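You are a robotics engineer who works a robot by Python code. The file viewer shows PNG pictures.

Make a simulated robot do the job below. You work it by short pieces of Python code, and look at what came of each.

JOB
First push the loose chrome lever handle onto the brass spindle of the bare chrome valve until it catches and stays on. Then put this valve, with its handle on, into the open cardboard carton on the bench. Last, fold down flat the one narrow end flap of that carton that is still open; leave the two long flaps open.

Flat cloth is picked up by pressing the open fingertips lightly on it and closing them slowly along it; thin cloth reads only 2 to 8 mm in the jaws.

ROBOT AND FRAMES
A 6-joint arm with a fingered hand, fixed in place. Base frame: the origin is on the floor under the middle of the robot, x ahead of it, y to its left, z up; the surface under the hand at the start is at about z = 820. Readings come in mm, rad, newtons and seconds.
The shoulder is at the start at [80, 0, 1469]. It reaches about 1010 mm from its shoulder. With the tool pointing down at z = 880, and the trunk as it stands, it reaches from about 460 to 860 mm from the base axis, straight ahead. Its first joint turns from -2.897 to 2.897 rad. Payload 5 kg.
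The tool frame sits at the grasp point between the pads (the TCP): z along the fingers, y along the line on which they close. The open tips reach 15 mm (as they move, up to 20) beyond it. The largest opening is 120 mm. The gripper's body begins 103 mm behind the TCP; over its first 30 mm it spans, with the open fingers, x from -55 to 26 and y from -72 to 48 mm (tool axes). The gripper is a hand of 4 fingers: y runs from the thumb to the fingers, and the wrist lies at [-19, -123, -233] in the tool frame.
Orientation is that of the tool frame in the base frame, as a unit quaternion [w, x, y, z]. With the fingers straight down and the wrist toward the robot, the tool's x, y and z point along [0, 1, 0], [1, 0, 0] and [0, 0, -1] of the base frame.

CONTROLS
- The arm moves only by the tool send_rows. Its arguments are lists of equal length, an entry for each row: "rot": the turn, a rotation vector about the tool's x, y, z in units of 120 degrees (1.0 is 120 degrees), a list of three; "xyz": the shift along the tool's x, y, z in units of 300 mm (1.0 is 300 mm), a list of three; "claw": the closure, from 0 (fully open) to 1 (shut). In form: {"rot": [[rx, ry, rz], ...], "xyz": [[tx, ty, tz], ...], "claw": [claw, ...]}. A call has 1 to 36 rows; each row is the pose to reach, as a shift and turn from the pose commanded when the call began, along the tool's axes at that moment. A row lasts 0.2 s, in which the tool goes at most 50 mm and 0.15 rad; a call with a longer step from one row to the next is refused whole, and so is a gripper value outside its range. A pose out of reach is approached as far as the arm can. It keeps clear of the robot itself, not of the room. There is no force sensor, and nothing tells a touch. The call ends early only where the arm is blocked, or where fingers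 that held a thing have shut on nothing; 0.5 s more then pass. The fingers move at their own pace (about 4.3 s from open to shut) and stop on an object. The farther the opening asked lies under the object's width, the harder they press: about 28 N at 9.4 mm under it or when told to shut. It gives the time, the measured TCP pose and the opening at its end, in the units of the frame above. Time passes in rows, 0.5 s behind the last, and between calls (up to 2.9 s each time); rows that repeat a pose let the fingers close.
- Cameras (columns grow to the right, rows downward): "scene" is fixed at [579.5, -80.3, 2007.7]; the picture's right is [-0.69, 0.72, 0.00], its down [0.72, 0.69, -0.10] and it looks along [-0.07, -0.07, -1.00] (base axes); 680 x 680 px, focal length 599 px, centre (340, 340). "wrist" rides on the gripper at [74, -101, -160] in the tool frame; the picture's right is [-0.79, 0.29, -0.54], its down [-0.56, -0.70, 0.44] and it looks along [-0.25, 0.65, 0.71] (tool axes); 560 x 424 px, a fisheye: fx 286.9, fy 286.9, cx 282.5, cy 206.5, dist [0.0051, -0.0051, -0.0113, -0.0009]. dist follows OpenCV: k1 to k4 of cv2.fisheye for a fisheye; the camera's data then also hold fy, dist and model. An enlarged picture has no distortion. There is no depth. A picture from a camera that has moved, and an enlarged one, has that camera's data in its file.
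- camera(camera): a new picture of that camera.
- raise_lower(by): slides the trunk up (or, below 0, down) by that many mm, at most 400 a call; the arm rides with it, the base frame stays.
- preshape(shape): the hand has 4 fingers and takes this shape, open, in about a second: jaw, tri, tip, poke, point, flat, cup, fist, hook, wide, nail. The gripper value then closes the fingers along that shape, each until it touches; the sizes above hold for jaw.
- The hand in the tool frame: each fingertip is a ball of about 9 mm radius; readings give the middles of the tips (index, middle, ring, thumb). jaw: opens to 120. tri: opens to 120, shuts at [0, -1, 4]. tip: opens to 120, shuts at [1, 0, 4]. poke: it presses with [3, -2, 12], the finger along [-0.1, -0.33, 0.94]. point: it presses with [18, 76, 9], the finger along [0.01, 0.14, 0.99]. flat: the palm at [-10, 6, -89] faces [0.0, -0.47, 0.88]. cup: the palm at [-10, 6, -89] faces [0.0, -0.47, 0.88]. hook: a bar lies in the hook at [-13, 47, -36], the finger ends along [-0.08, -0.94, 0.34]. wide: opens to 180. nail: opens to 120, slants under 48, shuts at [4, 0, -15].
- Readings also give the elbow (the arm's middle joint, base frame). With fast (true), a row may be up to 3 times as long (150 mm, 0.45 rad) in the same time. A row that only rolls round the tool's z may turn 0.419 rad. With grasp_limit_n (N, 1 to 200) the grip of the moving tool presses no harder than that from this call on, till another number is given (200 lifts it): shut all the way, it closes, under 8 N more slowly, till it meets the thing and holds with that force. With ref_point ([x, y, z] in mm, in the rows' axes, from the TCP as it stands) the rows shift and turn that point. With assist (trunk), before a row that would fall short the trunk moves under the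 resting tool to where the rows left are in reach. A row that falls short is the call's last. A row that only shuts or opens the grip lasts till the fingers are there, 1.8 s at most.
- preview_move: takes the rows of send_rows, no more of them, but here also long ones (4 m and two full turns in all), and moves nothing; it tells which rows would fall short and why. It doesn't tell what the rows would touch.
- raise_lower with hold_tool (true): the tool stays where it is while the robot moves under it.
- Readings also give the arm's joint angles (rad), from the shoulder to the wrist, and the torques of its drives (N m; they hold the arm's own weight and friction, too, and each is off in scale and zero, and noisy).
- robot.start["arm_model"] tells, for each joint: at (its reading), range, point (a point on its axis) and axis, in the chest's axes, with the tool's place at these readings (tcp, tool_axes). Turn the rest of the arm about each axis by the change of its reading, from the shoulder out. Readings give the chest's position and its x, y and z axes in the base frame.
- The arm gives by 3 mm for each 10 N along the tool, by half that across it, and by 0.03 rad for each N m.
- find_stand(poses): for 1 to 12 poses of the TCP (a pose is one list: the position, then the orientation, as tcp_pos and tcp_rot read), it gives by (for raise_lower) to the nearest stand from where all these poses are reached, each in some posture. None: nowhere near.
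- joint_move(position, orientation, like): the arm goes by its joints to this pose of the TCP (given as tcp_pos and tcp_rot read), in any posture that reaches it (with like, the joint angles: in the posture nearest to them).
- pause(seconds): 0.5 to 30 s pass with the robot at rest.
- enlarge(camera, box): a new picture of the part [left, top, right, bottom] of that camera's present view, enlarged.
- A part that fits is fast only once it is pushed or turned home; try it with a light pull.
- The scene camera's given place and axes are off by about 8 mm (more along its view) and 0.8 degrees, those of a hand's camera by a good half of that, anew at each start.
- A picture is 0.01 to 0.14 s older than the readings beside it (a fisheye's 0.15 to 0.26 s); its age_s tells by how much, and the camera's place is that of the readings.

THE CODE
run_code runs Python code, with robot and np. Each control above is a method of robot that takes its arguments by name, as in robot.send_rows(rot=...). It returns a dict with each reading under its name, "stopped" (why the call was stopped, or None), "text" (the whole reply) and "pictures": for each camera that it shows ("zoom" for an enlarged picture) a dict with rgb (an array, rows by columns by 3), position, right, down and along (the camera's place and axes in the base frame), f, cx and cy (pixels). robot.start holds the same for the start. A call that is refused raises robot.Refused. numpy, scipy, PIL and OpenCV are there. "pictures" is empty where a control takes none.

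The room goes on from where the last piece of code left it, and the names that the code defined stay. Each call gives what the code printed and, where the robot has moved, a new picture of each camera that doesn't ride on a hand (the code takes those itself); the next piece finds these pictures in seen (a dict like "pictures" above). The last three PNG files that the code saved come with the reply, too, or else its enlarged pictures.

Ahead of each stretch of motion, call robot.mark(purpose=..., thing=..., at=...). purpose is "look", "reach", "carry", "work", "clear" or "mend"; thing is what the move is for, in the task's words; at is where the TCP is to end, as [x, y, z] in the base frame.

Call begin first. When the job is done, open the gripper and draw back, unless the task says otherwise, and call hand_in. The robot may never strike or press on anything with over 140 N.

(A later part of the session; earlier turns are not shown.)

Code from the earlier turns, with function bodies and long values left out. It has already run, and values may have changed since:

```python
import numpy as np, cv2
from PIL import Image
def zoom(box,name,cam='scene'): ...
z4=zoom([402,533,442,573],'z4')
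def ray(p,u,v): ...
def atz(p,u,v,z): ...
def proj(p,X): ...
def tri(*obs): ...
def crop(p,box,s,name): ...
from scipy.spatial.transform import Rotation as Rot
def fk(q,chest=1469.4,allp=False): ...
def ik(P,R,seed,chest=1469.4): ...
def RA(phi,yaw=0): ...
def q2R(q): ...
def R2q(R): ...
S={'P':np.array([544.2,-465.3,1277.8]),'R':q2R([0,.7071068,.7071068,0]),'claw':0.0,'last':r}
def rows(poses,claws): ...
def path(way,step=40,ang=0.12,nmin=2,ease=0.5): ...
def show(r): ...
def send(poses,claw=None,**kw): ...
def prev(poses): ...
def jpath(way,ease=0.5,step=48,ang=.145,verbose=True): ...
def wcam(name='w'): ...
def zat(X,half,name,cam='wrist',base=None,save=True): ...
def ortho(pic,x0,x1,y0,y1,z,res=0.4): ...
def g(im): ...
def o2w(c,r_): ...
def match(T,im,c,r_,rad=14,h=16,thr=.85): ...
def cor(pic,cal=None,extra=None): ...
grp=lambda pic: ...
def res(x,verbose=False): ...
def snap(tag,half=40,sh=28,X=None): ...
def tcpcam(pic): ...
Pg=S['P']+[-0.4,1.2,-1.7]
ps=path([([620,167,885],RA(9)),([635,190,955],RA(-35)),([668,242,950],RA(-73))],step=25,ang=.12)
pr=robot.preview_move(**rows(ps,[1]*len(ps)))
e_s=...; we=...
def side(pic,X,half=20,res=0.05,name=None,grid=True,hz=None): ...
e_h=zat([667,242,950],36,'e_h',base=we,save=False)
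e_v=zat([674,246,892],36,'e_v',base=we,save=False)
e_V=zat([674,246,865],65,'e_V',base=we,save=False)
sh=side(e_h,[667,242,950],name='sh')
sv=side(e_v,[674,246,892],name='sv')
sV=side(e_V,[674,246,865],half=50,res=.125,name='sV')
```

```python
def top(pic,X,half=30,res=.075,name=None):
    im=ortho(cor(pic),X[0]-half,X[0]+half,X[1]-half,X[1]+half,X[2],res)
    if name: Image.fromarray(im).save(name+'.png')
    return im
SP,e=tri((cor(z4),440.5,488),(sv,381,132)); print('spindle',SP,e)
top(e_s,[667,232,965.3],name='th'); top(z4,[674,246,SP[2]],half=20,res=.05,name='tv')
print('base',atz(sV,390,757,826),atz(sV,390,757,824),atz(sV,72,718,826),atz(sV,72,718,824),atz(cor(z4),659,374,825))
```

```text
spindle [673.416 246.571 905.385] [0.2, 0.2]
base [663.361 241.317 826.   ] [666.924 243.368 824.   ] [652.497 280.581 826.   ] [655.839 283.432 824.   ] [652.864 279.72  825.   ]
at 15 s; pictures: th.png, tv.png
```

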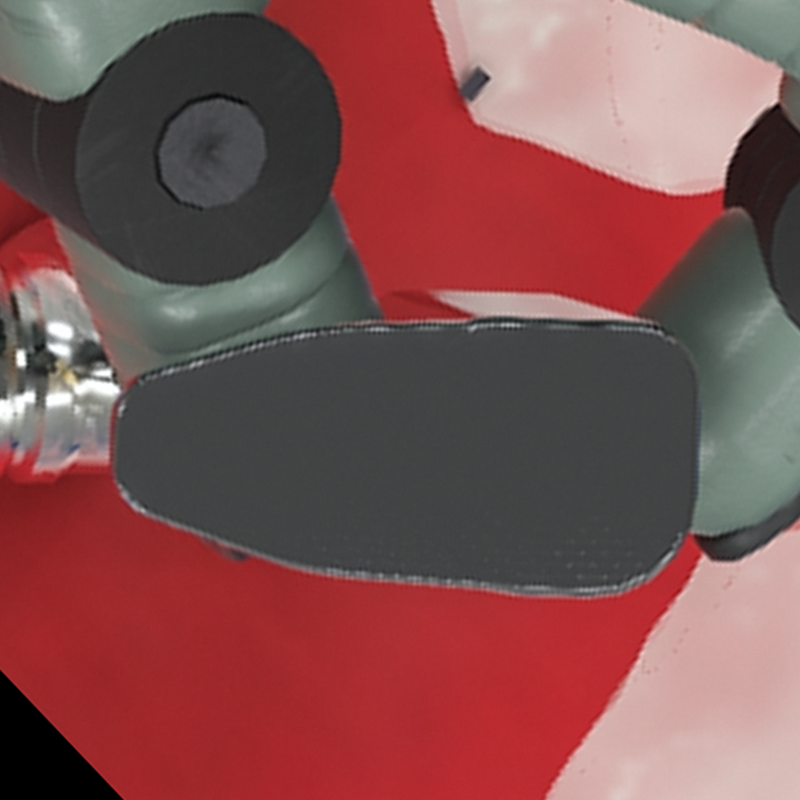

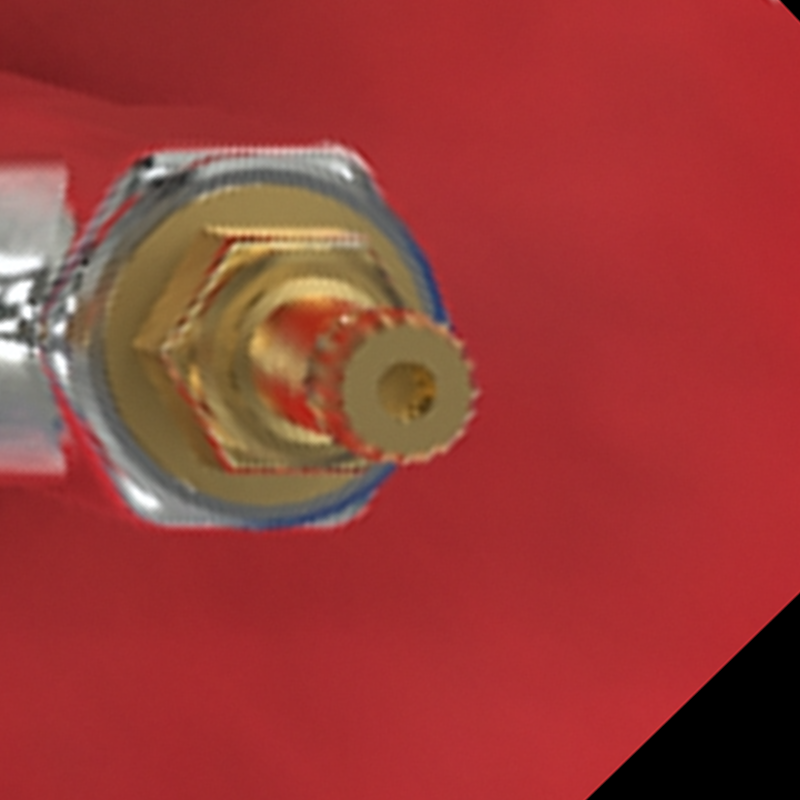

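```python
def about(Hnow,Hnew,dR):
    Pm=tcpcam(S['pic'])
    Pn=np.array(Hnew)+dR@(Pm-np.array(Hnow))
    return S['P']+(Pn-Pm),dR@S['R']
S['pic']=e_h
dR=Rot.from_euler('z',1.3,degrees=True).as_matrix()@Rot.from_rotvec(np.radians(-.4)*np.array([.87,.494,0])).as_matrix()
tgt=about([671.2,244.1,934.8],[673.5,246.7,907.5],dR)
robot.mark(purpose='carry',thing='chrome lever handle',at=tgt[0].round(1).tolist())
r=send(path([tgt],step=8))
f_w,f_s,wf=snap('f',half=40,X=[673.5,246.7,912])
sf=side(f_w,[673.5,246.7,908],name='sf'); top(f_s,[673.5,236.7,939],name='tf'); print(tcpcam(f_w))
```

```text
t 15.8 stopped None tcp [667.4, 246.8, 923.2] cmd [670.3 244.6 922.7] rot err deg [ 0.19  0.04 -0.13] w 21.0
  tips [[2.5, 17.4, 4.6], [-11.2, -2.8, -68.6], [-34.6, -5.1, -78.0], [1.4, -17.1, 1.7]] 
  q [-0.311, 0.026, 0.0, 1.705, 0.759, -0.543, -2.168] tq [0.78, 14.26, 0.27, 13.26, 1.17, 2.22, -0.29] chest [-1.2, -0.5, 1399.8] elbow [126.4, 17.0, 991.2]
[667.54  246.011 923.565]
at 16 s; pictures: scene, f_s.png, sf.png, tf.png
```

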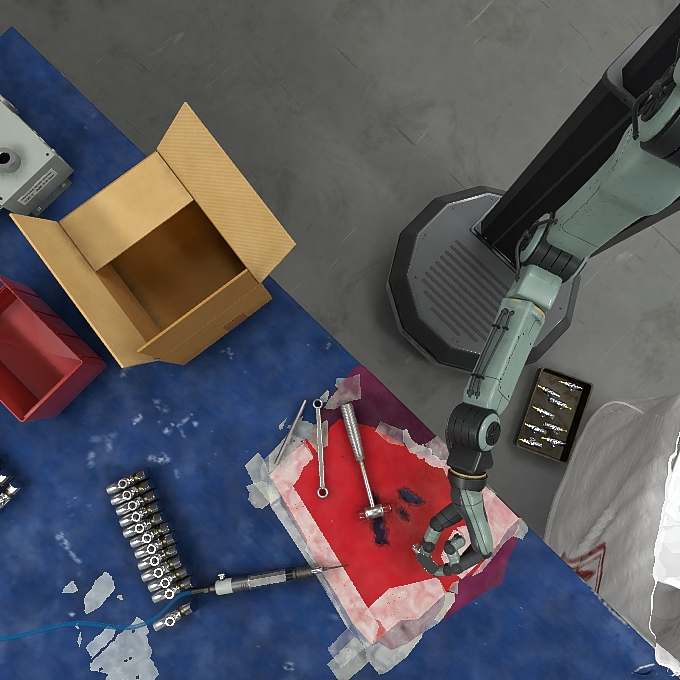

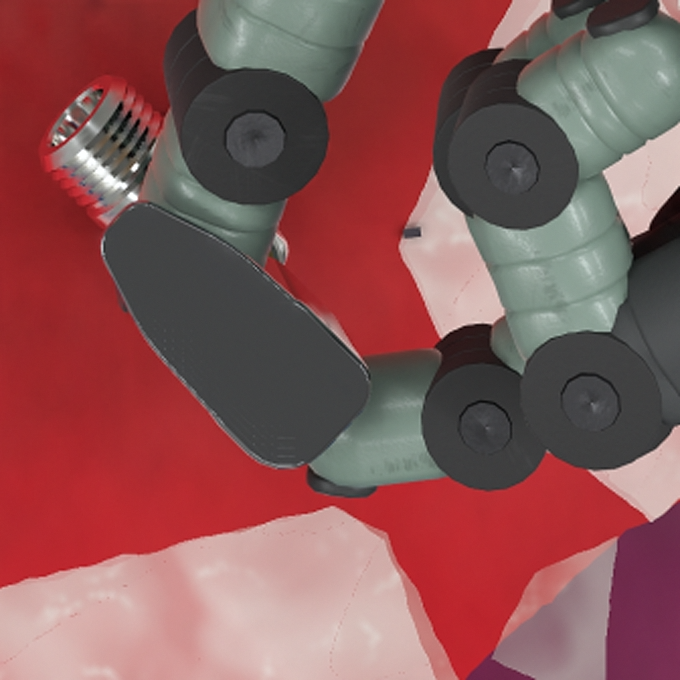

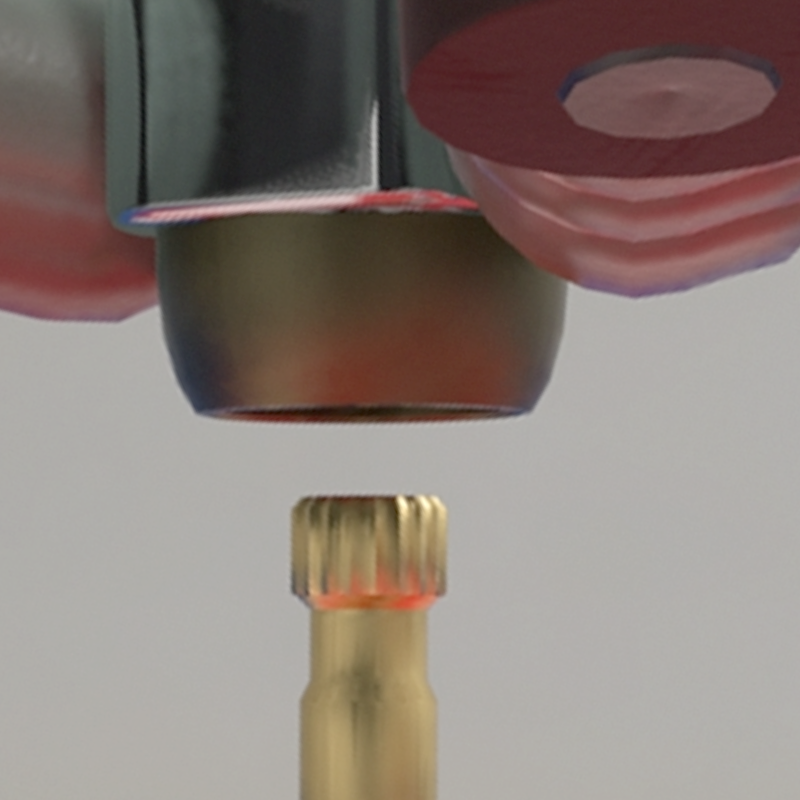

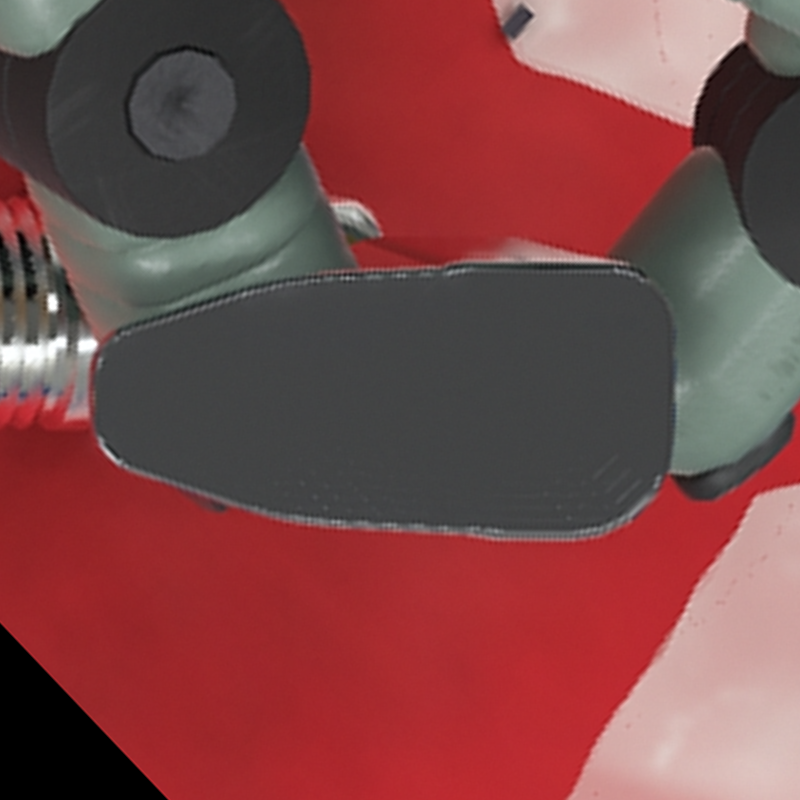

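```python
tgt=(S['P']+[0.15,-0.28,-17],S['R'])
robot.mark(purpose='work',thing='chrome lever handle onto the brass spindle',at=(tgt[0]+[0,0,-12]).round(1).tolist())
r=send(path([tgt],step=3.5))
def chk(tag,zt,zc=898):
    a,b,c=snap(tag,half=45,X=[673.5,246.7,zc])
    s_=side(a,[673.5,246.7,zc],half=24,res=.06,name='s'+tag); top(b,[673.5,236.7,zt],name='t'+tag)
    V=zat([674,246,870],75,'V',base=c,save=False); side(V,[674,246,870],half=56,res=.14,name='V'+tag); print('tcpcam',tcpcam(a)); return a,b,s_
g_=chk('g',924)
```

```text
t 17.2 stopped None tcp [669.2, 245.9, 905.5] cmd [670.5 244.3 905.7] rot err deg [ 0.19  0.04 -0.13] w 21.0
  tips [[2.5, 17.4, 4.6], [-11.2, -2.8, -68.6], [-34.6, -5.1, -78.0], [1.4, -17.1, 1.7]] 
  q [-0.307, 0.026, 0.0, 1.658, 0.822, -0.511, -2.239] tq [1.15, 15.34, 0.34, 12.68, 1.25, 2.12, -0.3] chest [1.5, -0.1, 1398.1] elbow [126.4, 17.0, 991.2]
tcpcam [668.34  246.011 906.565]
at 17 s; pictures: scene, sg.png, tg.png, Vg.png
```

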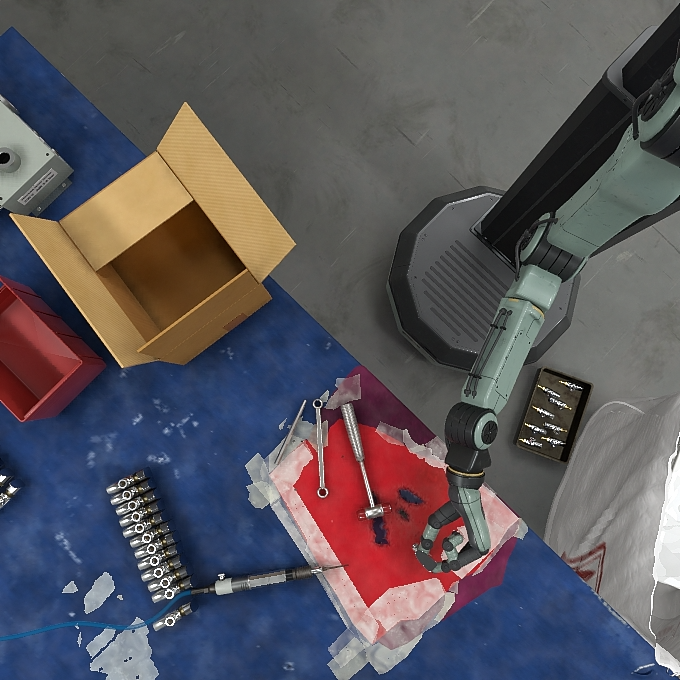

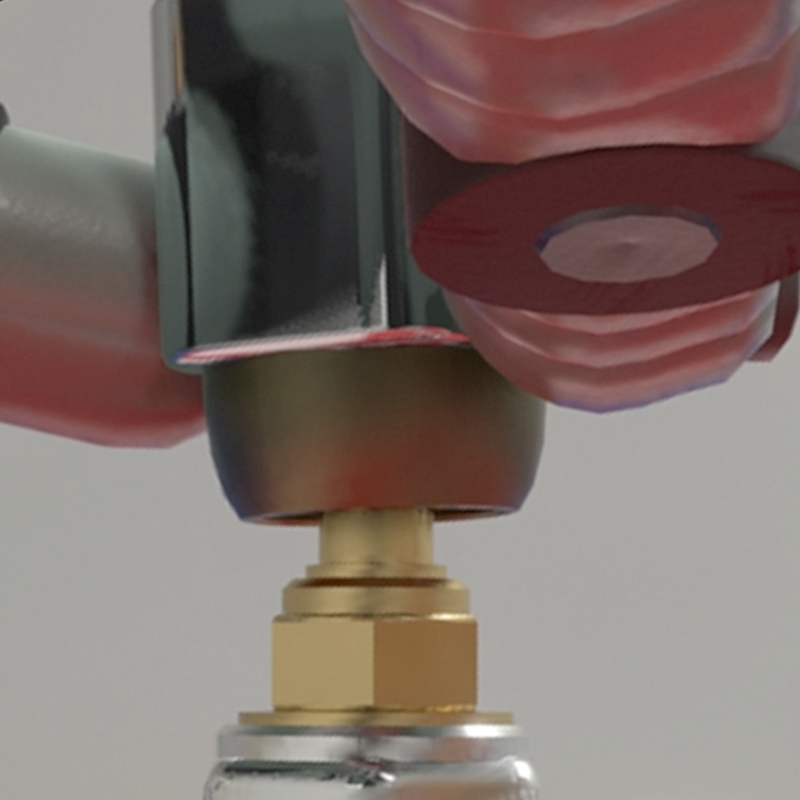

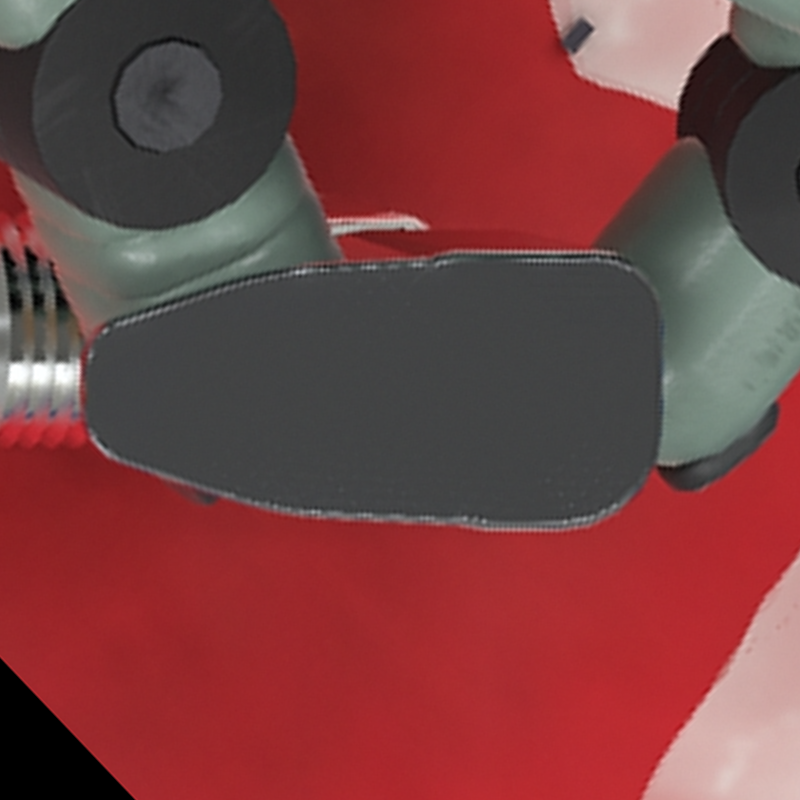

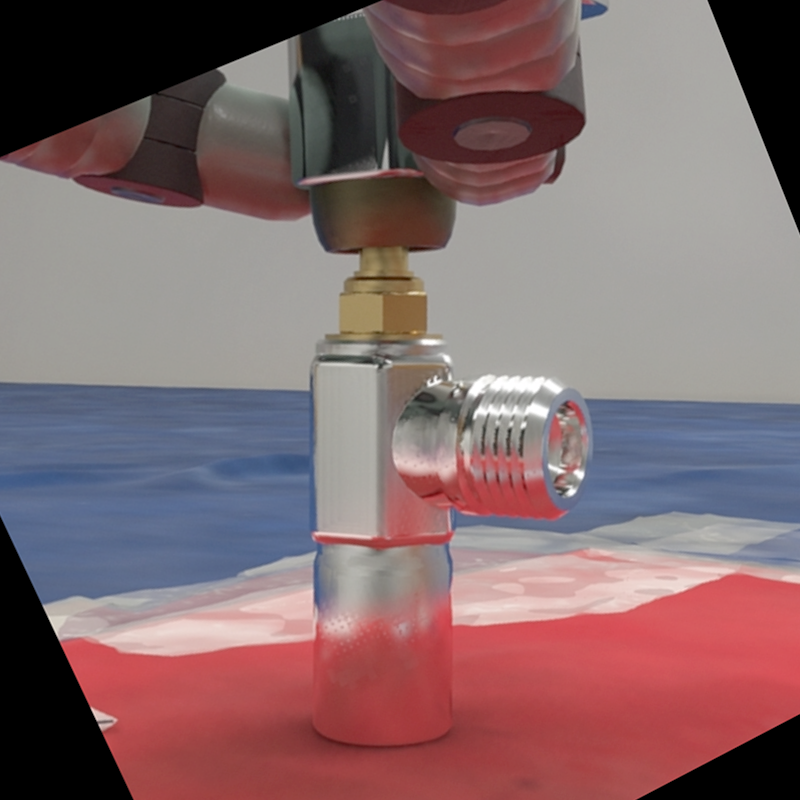

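```python
def inhand(pic,name=None):
    o=dict(pic); o.update({k:f_w[k] for k in ('position','right','down','along')})
    return side(o,[673.5,246.7,917],half=20,res=.05,name=name)['rgb']
i0=inhand(f_w);i1=inhand(g_[0],'i1')
Image.fromarray(np.dstack([i0.mean(2),i1.mean(2),i1.mean(2)]).astype(np.uint8)).save('cmp.png')
t0=top(z4,[673.5,230,865],half=20,res=.05);t1=top(g_[1],[673.5,230,865],half=20,res=.05)
Image.fromarray(np.hstack([t0,t1])).save('cmp2.png')
```

```text
at 17 s; pictures: i1.png, cmp.png, cmp2.png
```

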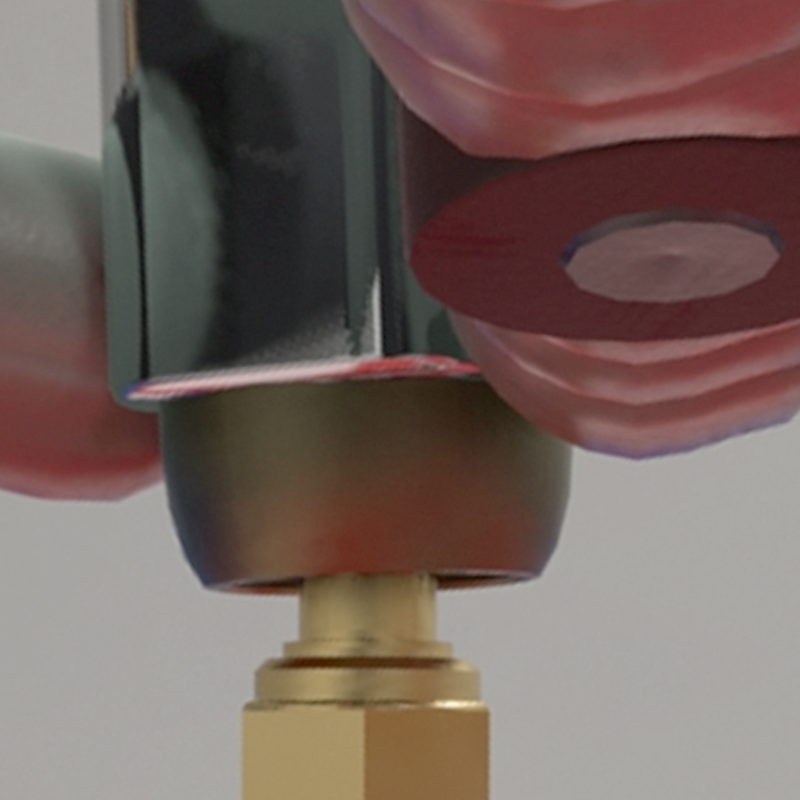

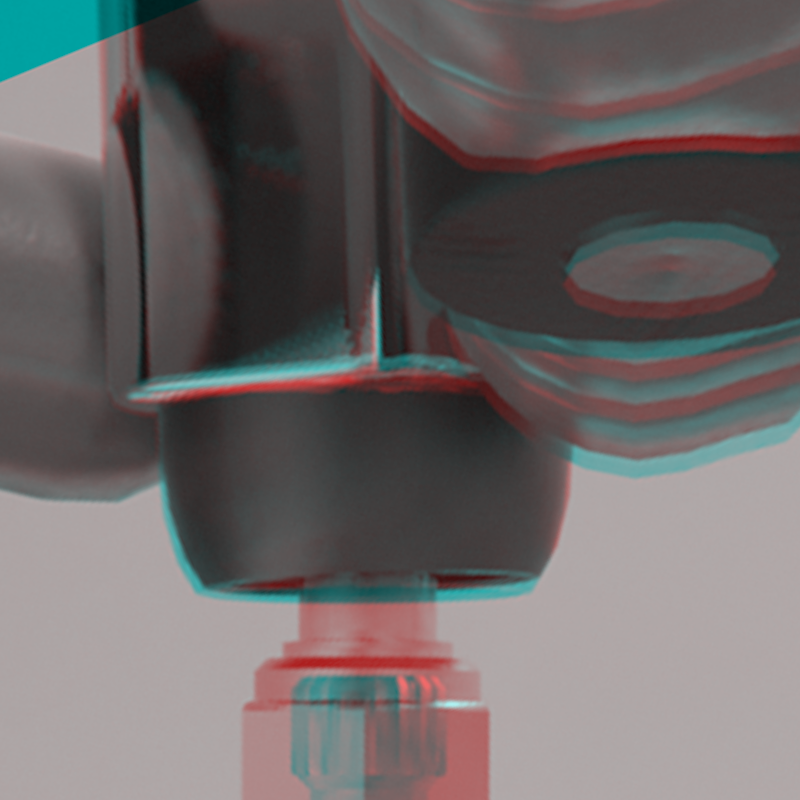

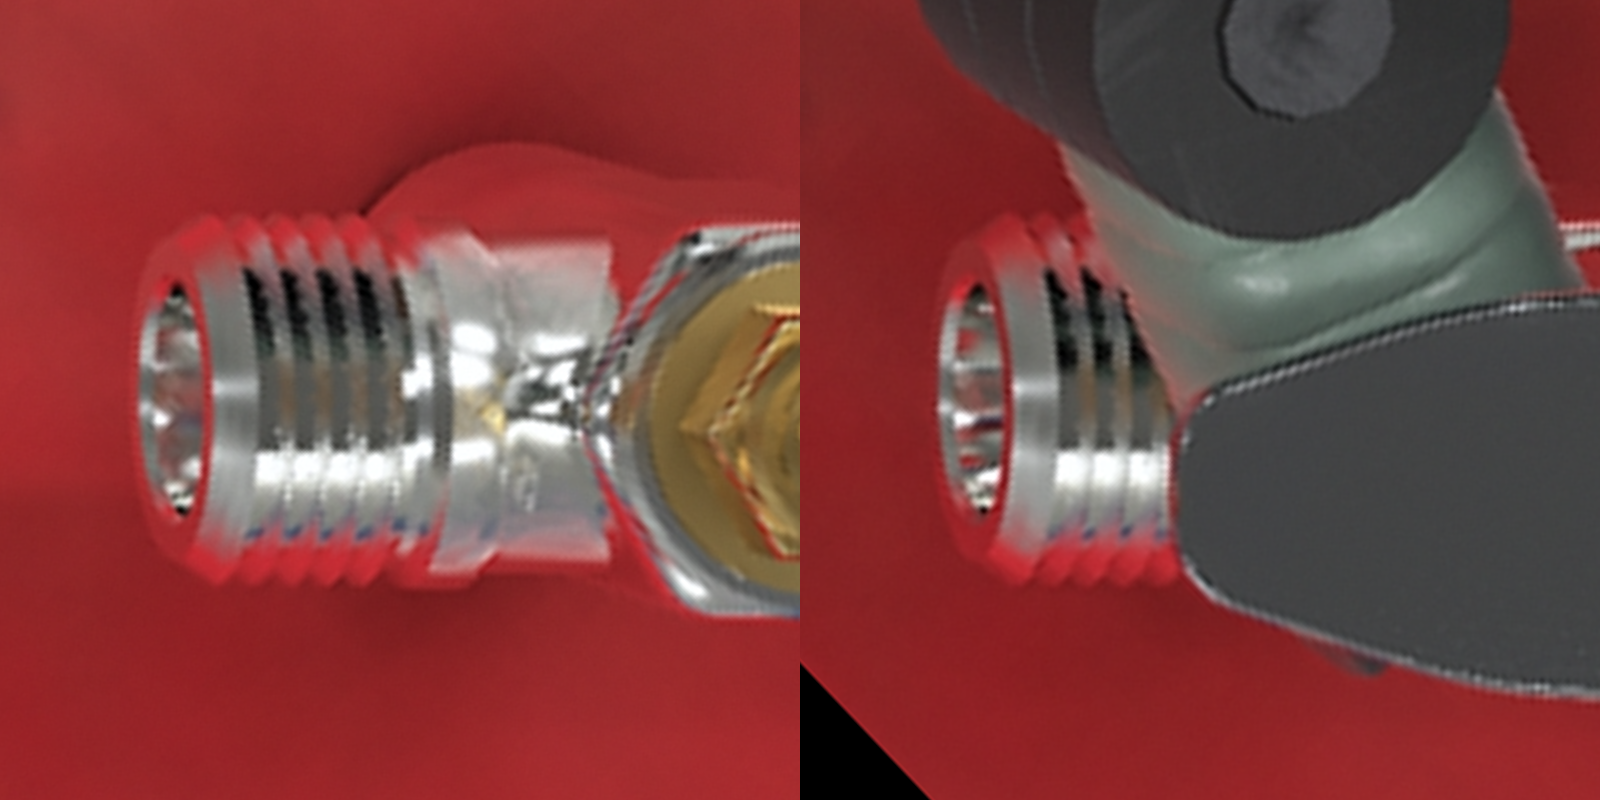

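```python
tgt=(S['P']+[0,0,-4],S['R'])
r=send(path([tgt],step=1.4))
h_=chk('h',921)
```

```text
t 18.2 stopped None tcp [668.7, 245.9, 902.3] cmd [670.5 244.3 901.7] rot err deg [ 0.19  0.04 -0.13] w 21.0
  tips [[2.5, 17.4, 4.6], [-11.2, -2.8, -68.6], [-34.6, -5.1, -78.0], [1.4, -17.1, 1.7]] 
  q [-0.307, 0.026, 0.0, 1.644, 0.838, -0.503, -2.258] tq [0.87, 14.46, 0.59, 12.59, 1.34, 2.11, -0.35] chest [1.0, -0.2, 1398.2] elbow [126.4, 17.0, 991.2]
tcpcam [667.04  245.711 902.065]
at 18 s; pictures: scene, sh.png, th.png, Vh.png
```

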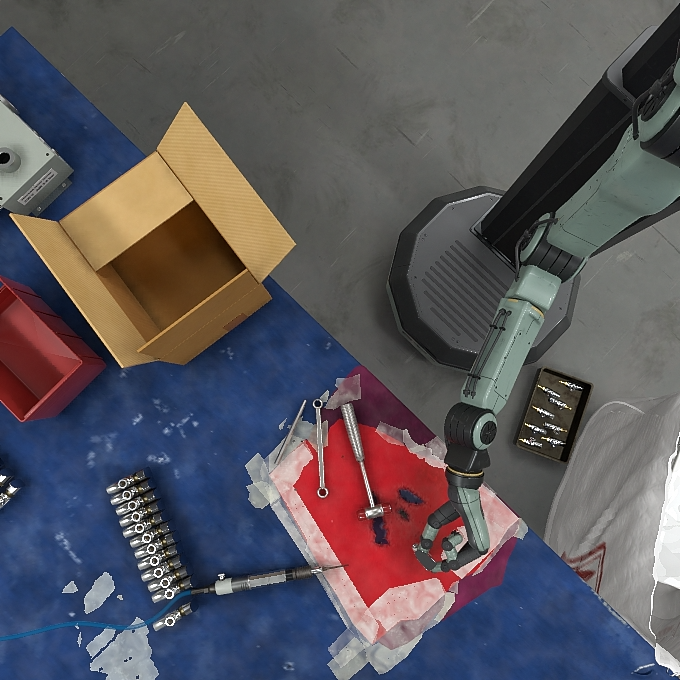

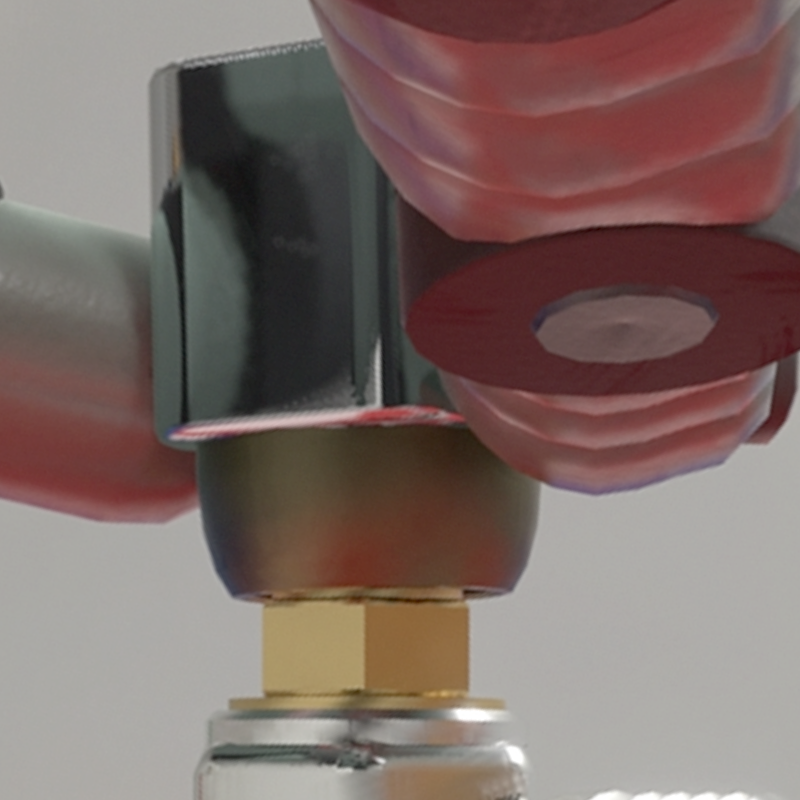

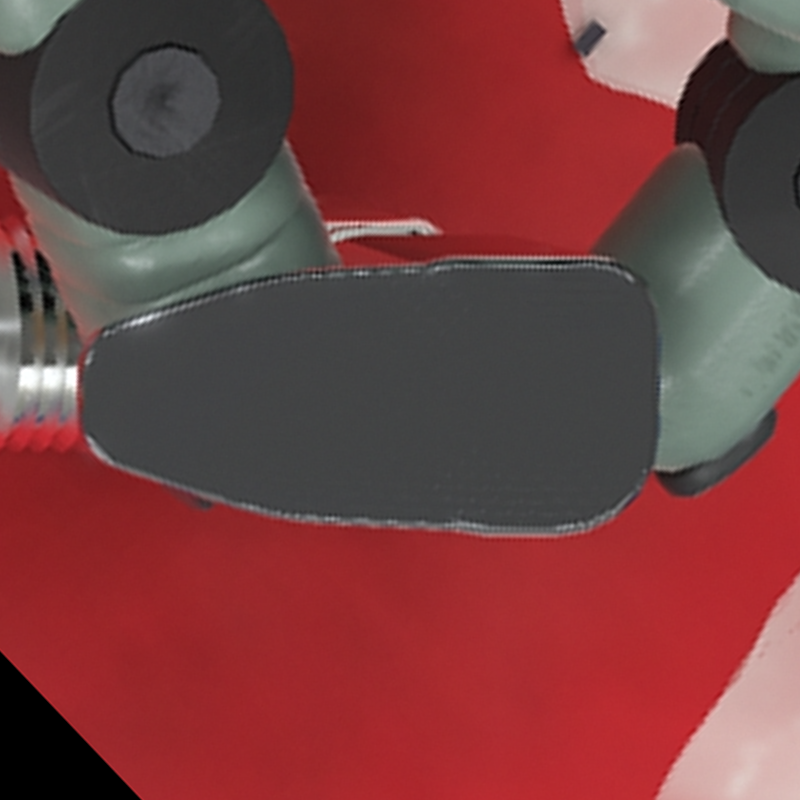

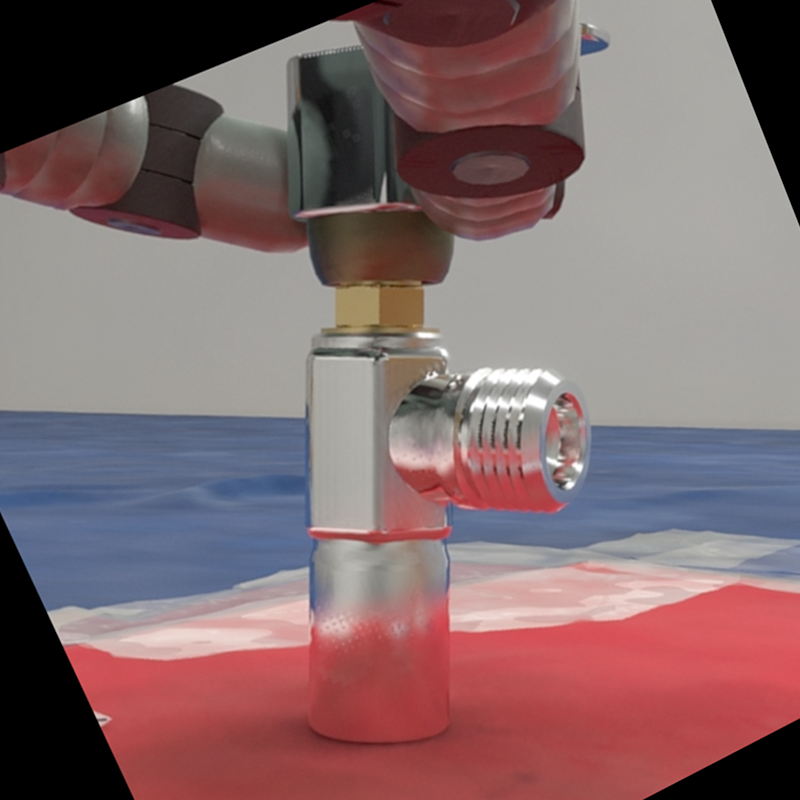

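```python
tgt=(S['P']+[0,0,-6.5],S['R'])
r=send(path([tgt],step=1.7))
i_=chk('i',914)
```

```text
t 19.5 stopped None tcp [668.5, 245.4, 899.7] cmd [670.5 244.3 895.2] rot err deg [ 0.33 -0.28 -0.31] w 20.9
  tips [[2.5, 17.4, 4.6], [-11.2, -2.8, -68.6], [-34.6, -5.1, -78.0], [0.1, -16.6, 1.9]] 
  q [-0.307, 0.028, 0.0, 1.63, 0.864, -0.492, -2.286] tq [1.14, 11.02, 0.82, 9.88, 0.8, 1.33, -0.11] chest [-0.6, -0.5, 1399.9] elbow [128.2, 14.8, 991.2]
tcpcam [668.235 245.798 899.883]
at 19 s; pictures: scene, si.png, ti.png, Vi.png
```

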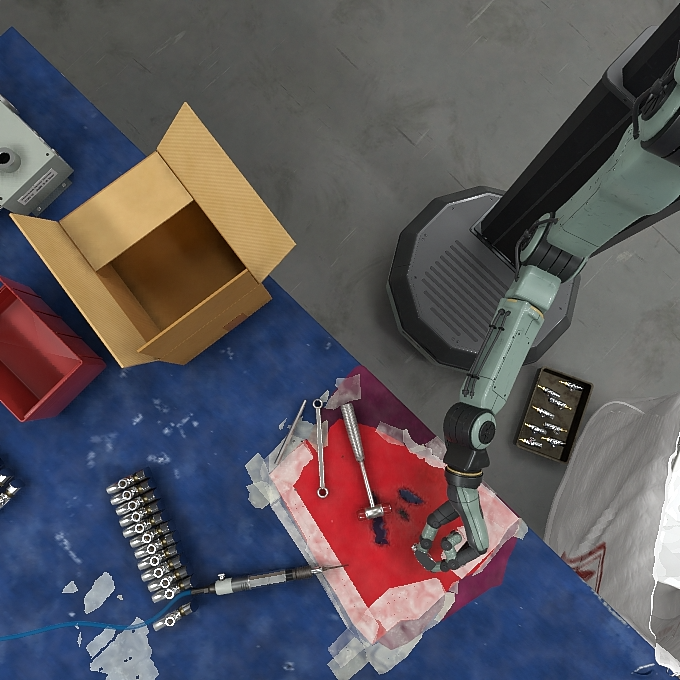

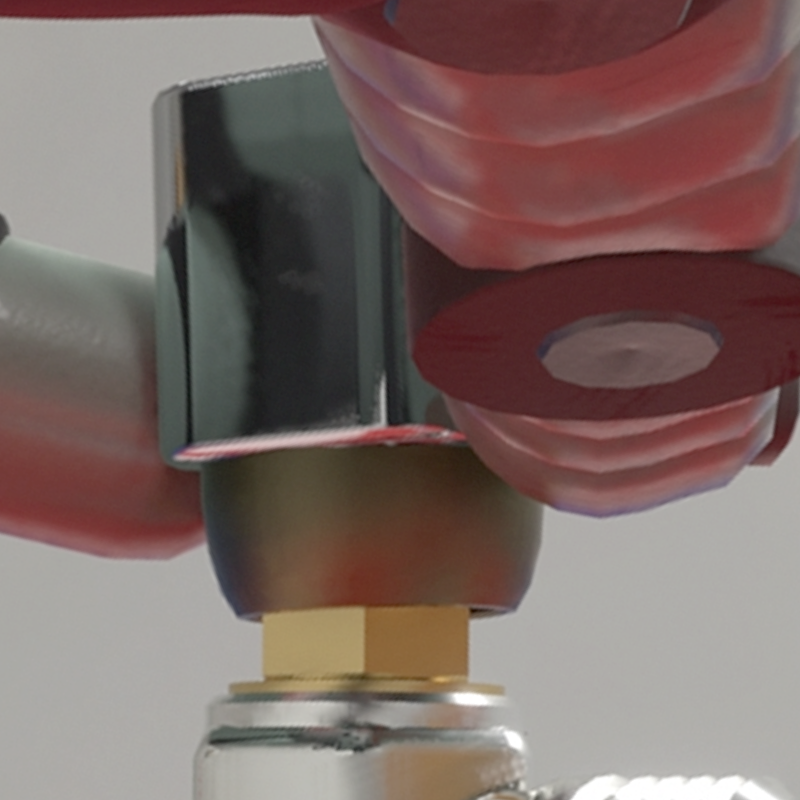

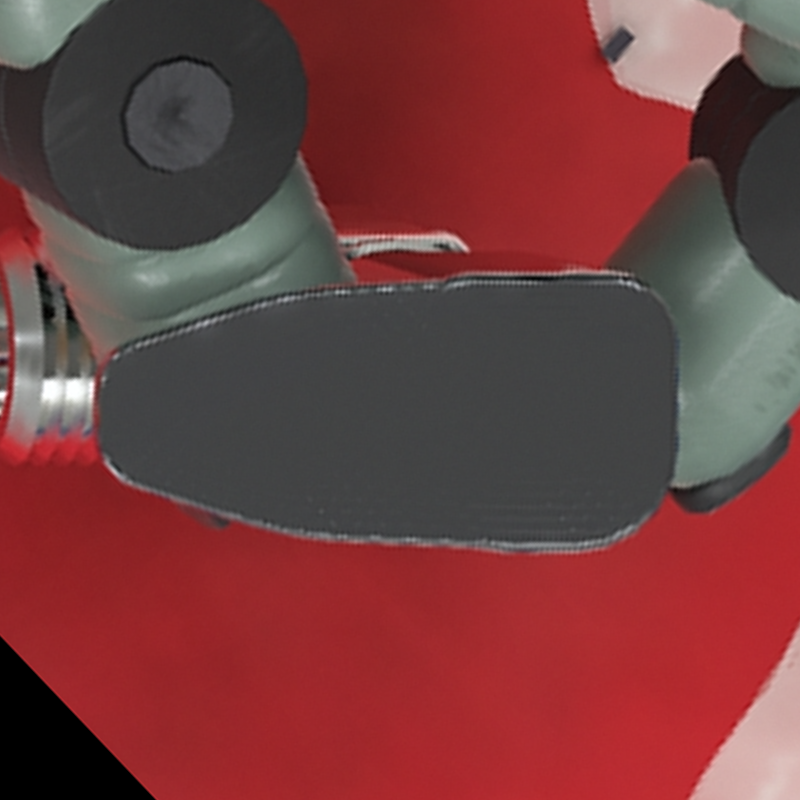

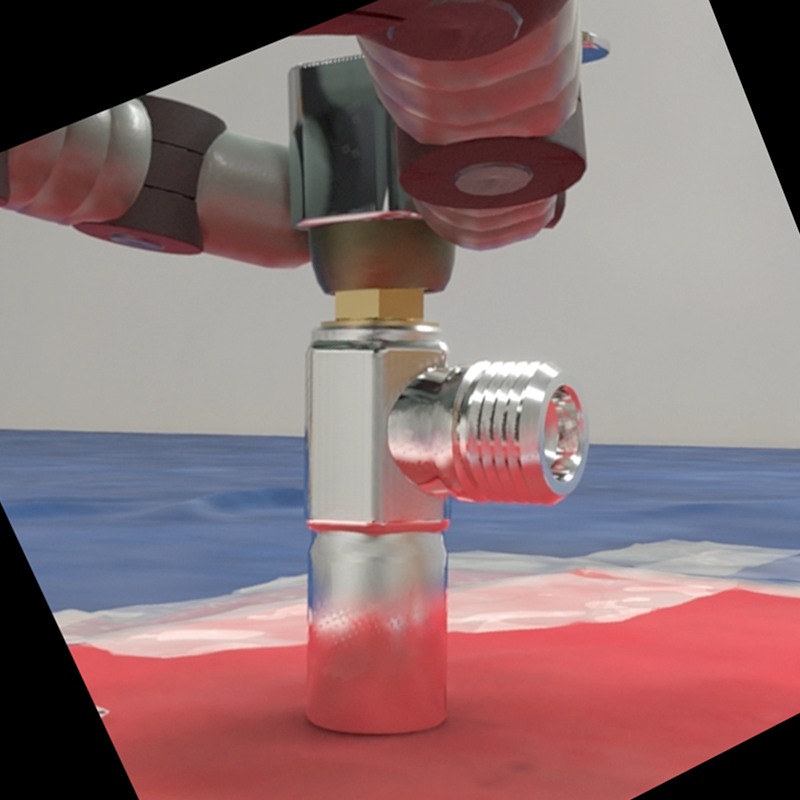

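```python
tgt=(S['P']+[-0.3,0.1,-6],S['R'])
r=send(path([tgt],step=1.6))
j_=chk('j',913)
```

```text
t 20.4 stopped None tcp [669.3, 244.0, 897.6] cmd [670.2 244.4 889.2] rot err deg [ 0.59 -0.53 -0.27] w 20.9
  tips [[2.5, 17.4, 4.6], [-11.2, -2.8, -68.6], [-34.6, -5.1, -78.0], [-1.5, -16.7, 2.2]] 
  q [-0.307, 0.028, 0.0, 1.618, 0.89, -0.48, -2.314] tq [1.51, 7.56, 0.66, 5.84, 0.43, 0.12, 0.03] chest [-1.4, -0.2, 1400.0] elbow [128.2, 14.8, 991.2]
tcpcam [669.041 245.119 896.698]
at 20 s; pictures: scene, sj.png, tj.png, Vj.png
```

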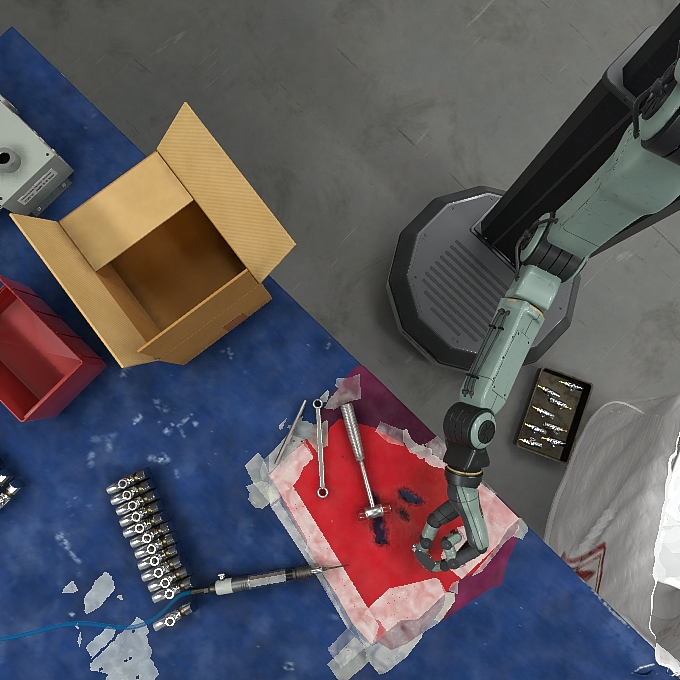

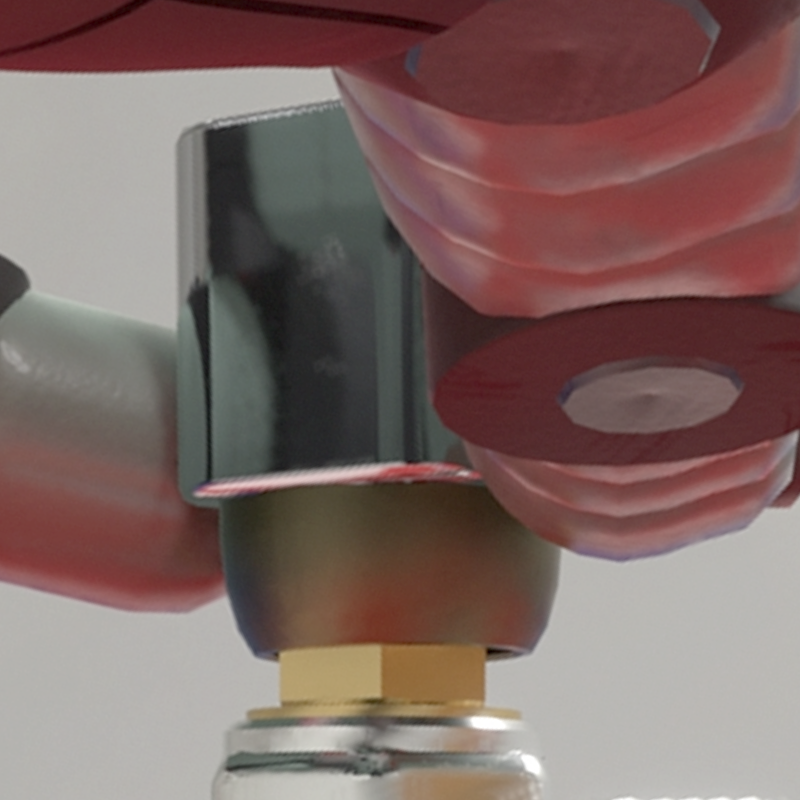

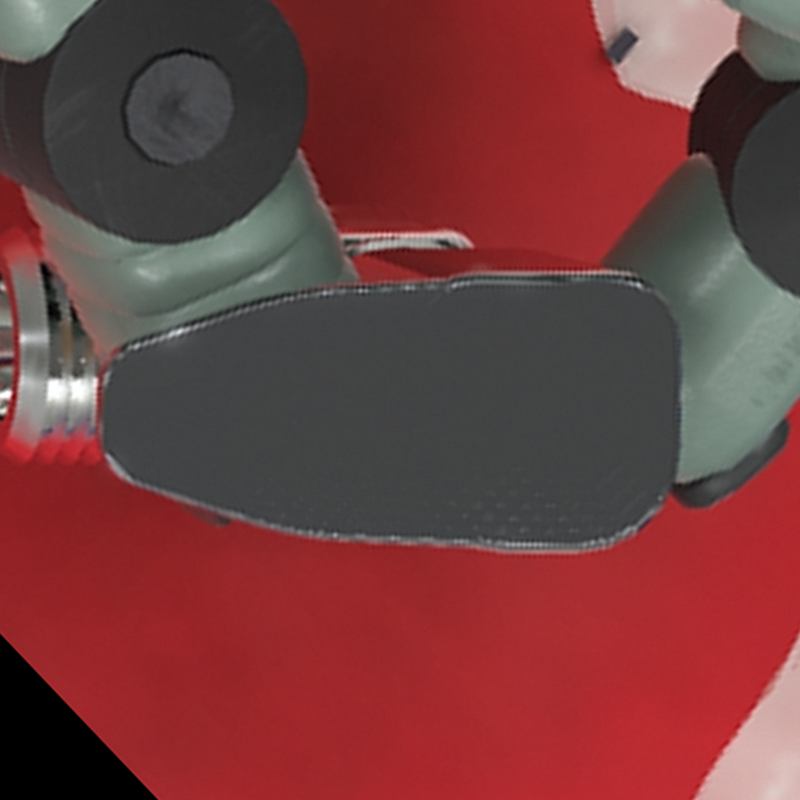

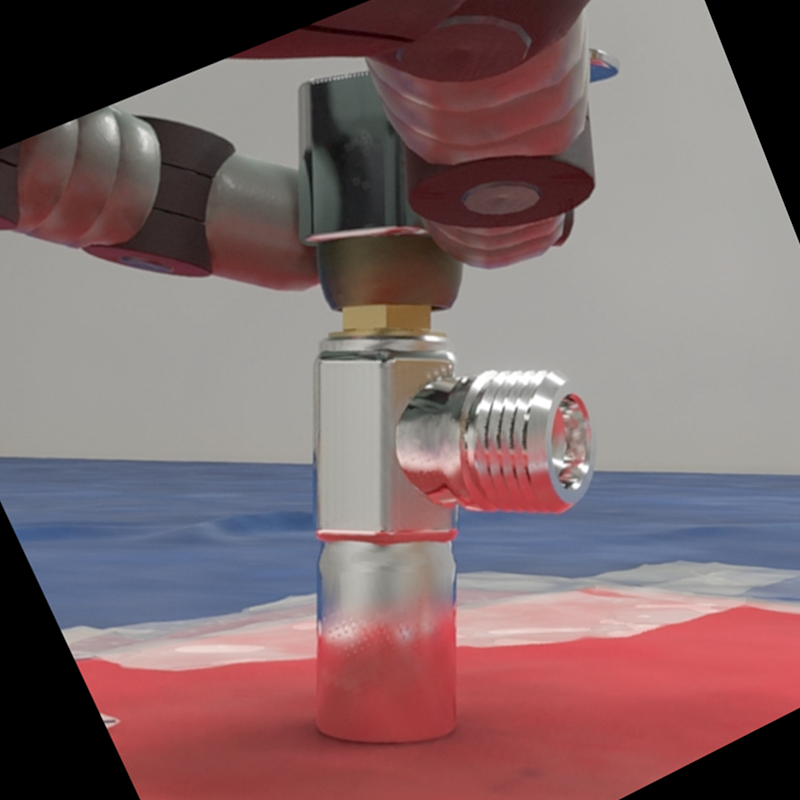

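```python
tgt=(S['P']+[-0.4,0.3,-7],S['R'])
r=send(path([tgt],step=1.8))
k_=chk('k',912)
```

```text
t 21.9 stopped stopped in row 4: the held thing left the tool; the commanded pose is now the measured one tcp [669.4, 246.1, 882.1] cmd [669.8 244.7 882.2] rot err deg [ 0.19  0.04 -0.13] w 5.7
  tips [[1.5, 14.4, 5.1], [-12.0, -4.4, -56.5], [-33.0, -9.3, -66.0], [0.0, -11.7, 3.1]] 
  q [-0.309, 0.03, 0.0, 1.585, 0.922, -0.464, -2.351] tq [1.01, 14.66, 0.23, 12.77, 1.19, 1.86, -0.29] chest [-0.1, 1.5, 1398.7] elbow [128.2, 14.8, 991.2]
time_s: 21.9
tcp_pos: [669.4, 246.1, 882.1]
tcp_rot: [0.596, -0.009, 0.803, 0.005]
gripper_width: 5.7
shape: tip
fingertips: [[1.5, 14.4, 5.1], [-12.0, -4.4, -56.5], [-33.0, -9.3, -66.0], [0.0, -11.7, 3.1]]
joint angles: [-0.309, 0.03, 0.0, 1.585, 0.922, -0.464, -2.351]
joint torques: [1.01, 14.66, 0.23, 12.77, 1.19, 1.86, -0.29]
elbow: [128.2, 14.8, 991.2]
joints allow a turn about the tool's z of: [0.175, -2.618]
trunk travel left (down, up): [-678.0, 162.0]
chest position: [-0.1, 1.5, 1398.7]
chest axes: [[1.0, 0.0, -0.0003], [0.0, 1.0, -0.0002], [0.0003, 0.0002, 1.0]]
stopped in row 4: the held thing left the tool; the commanded pose is now the measured one
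tcpcam [668.64  246.111 883.665]
at 22 s; pictures: scene, sk.png, tk.png, Vk.png
```

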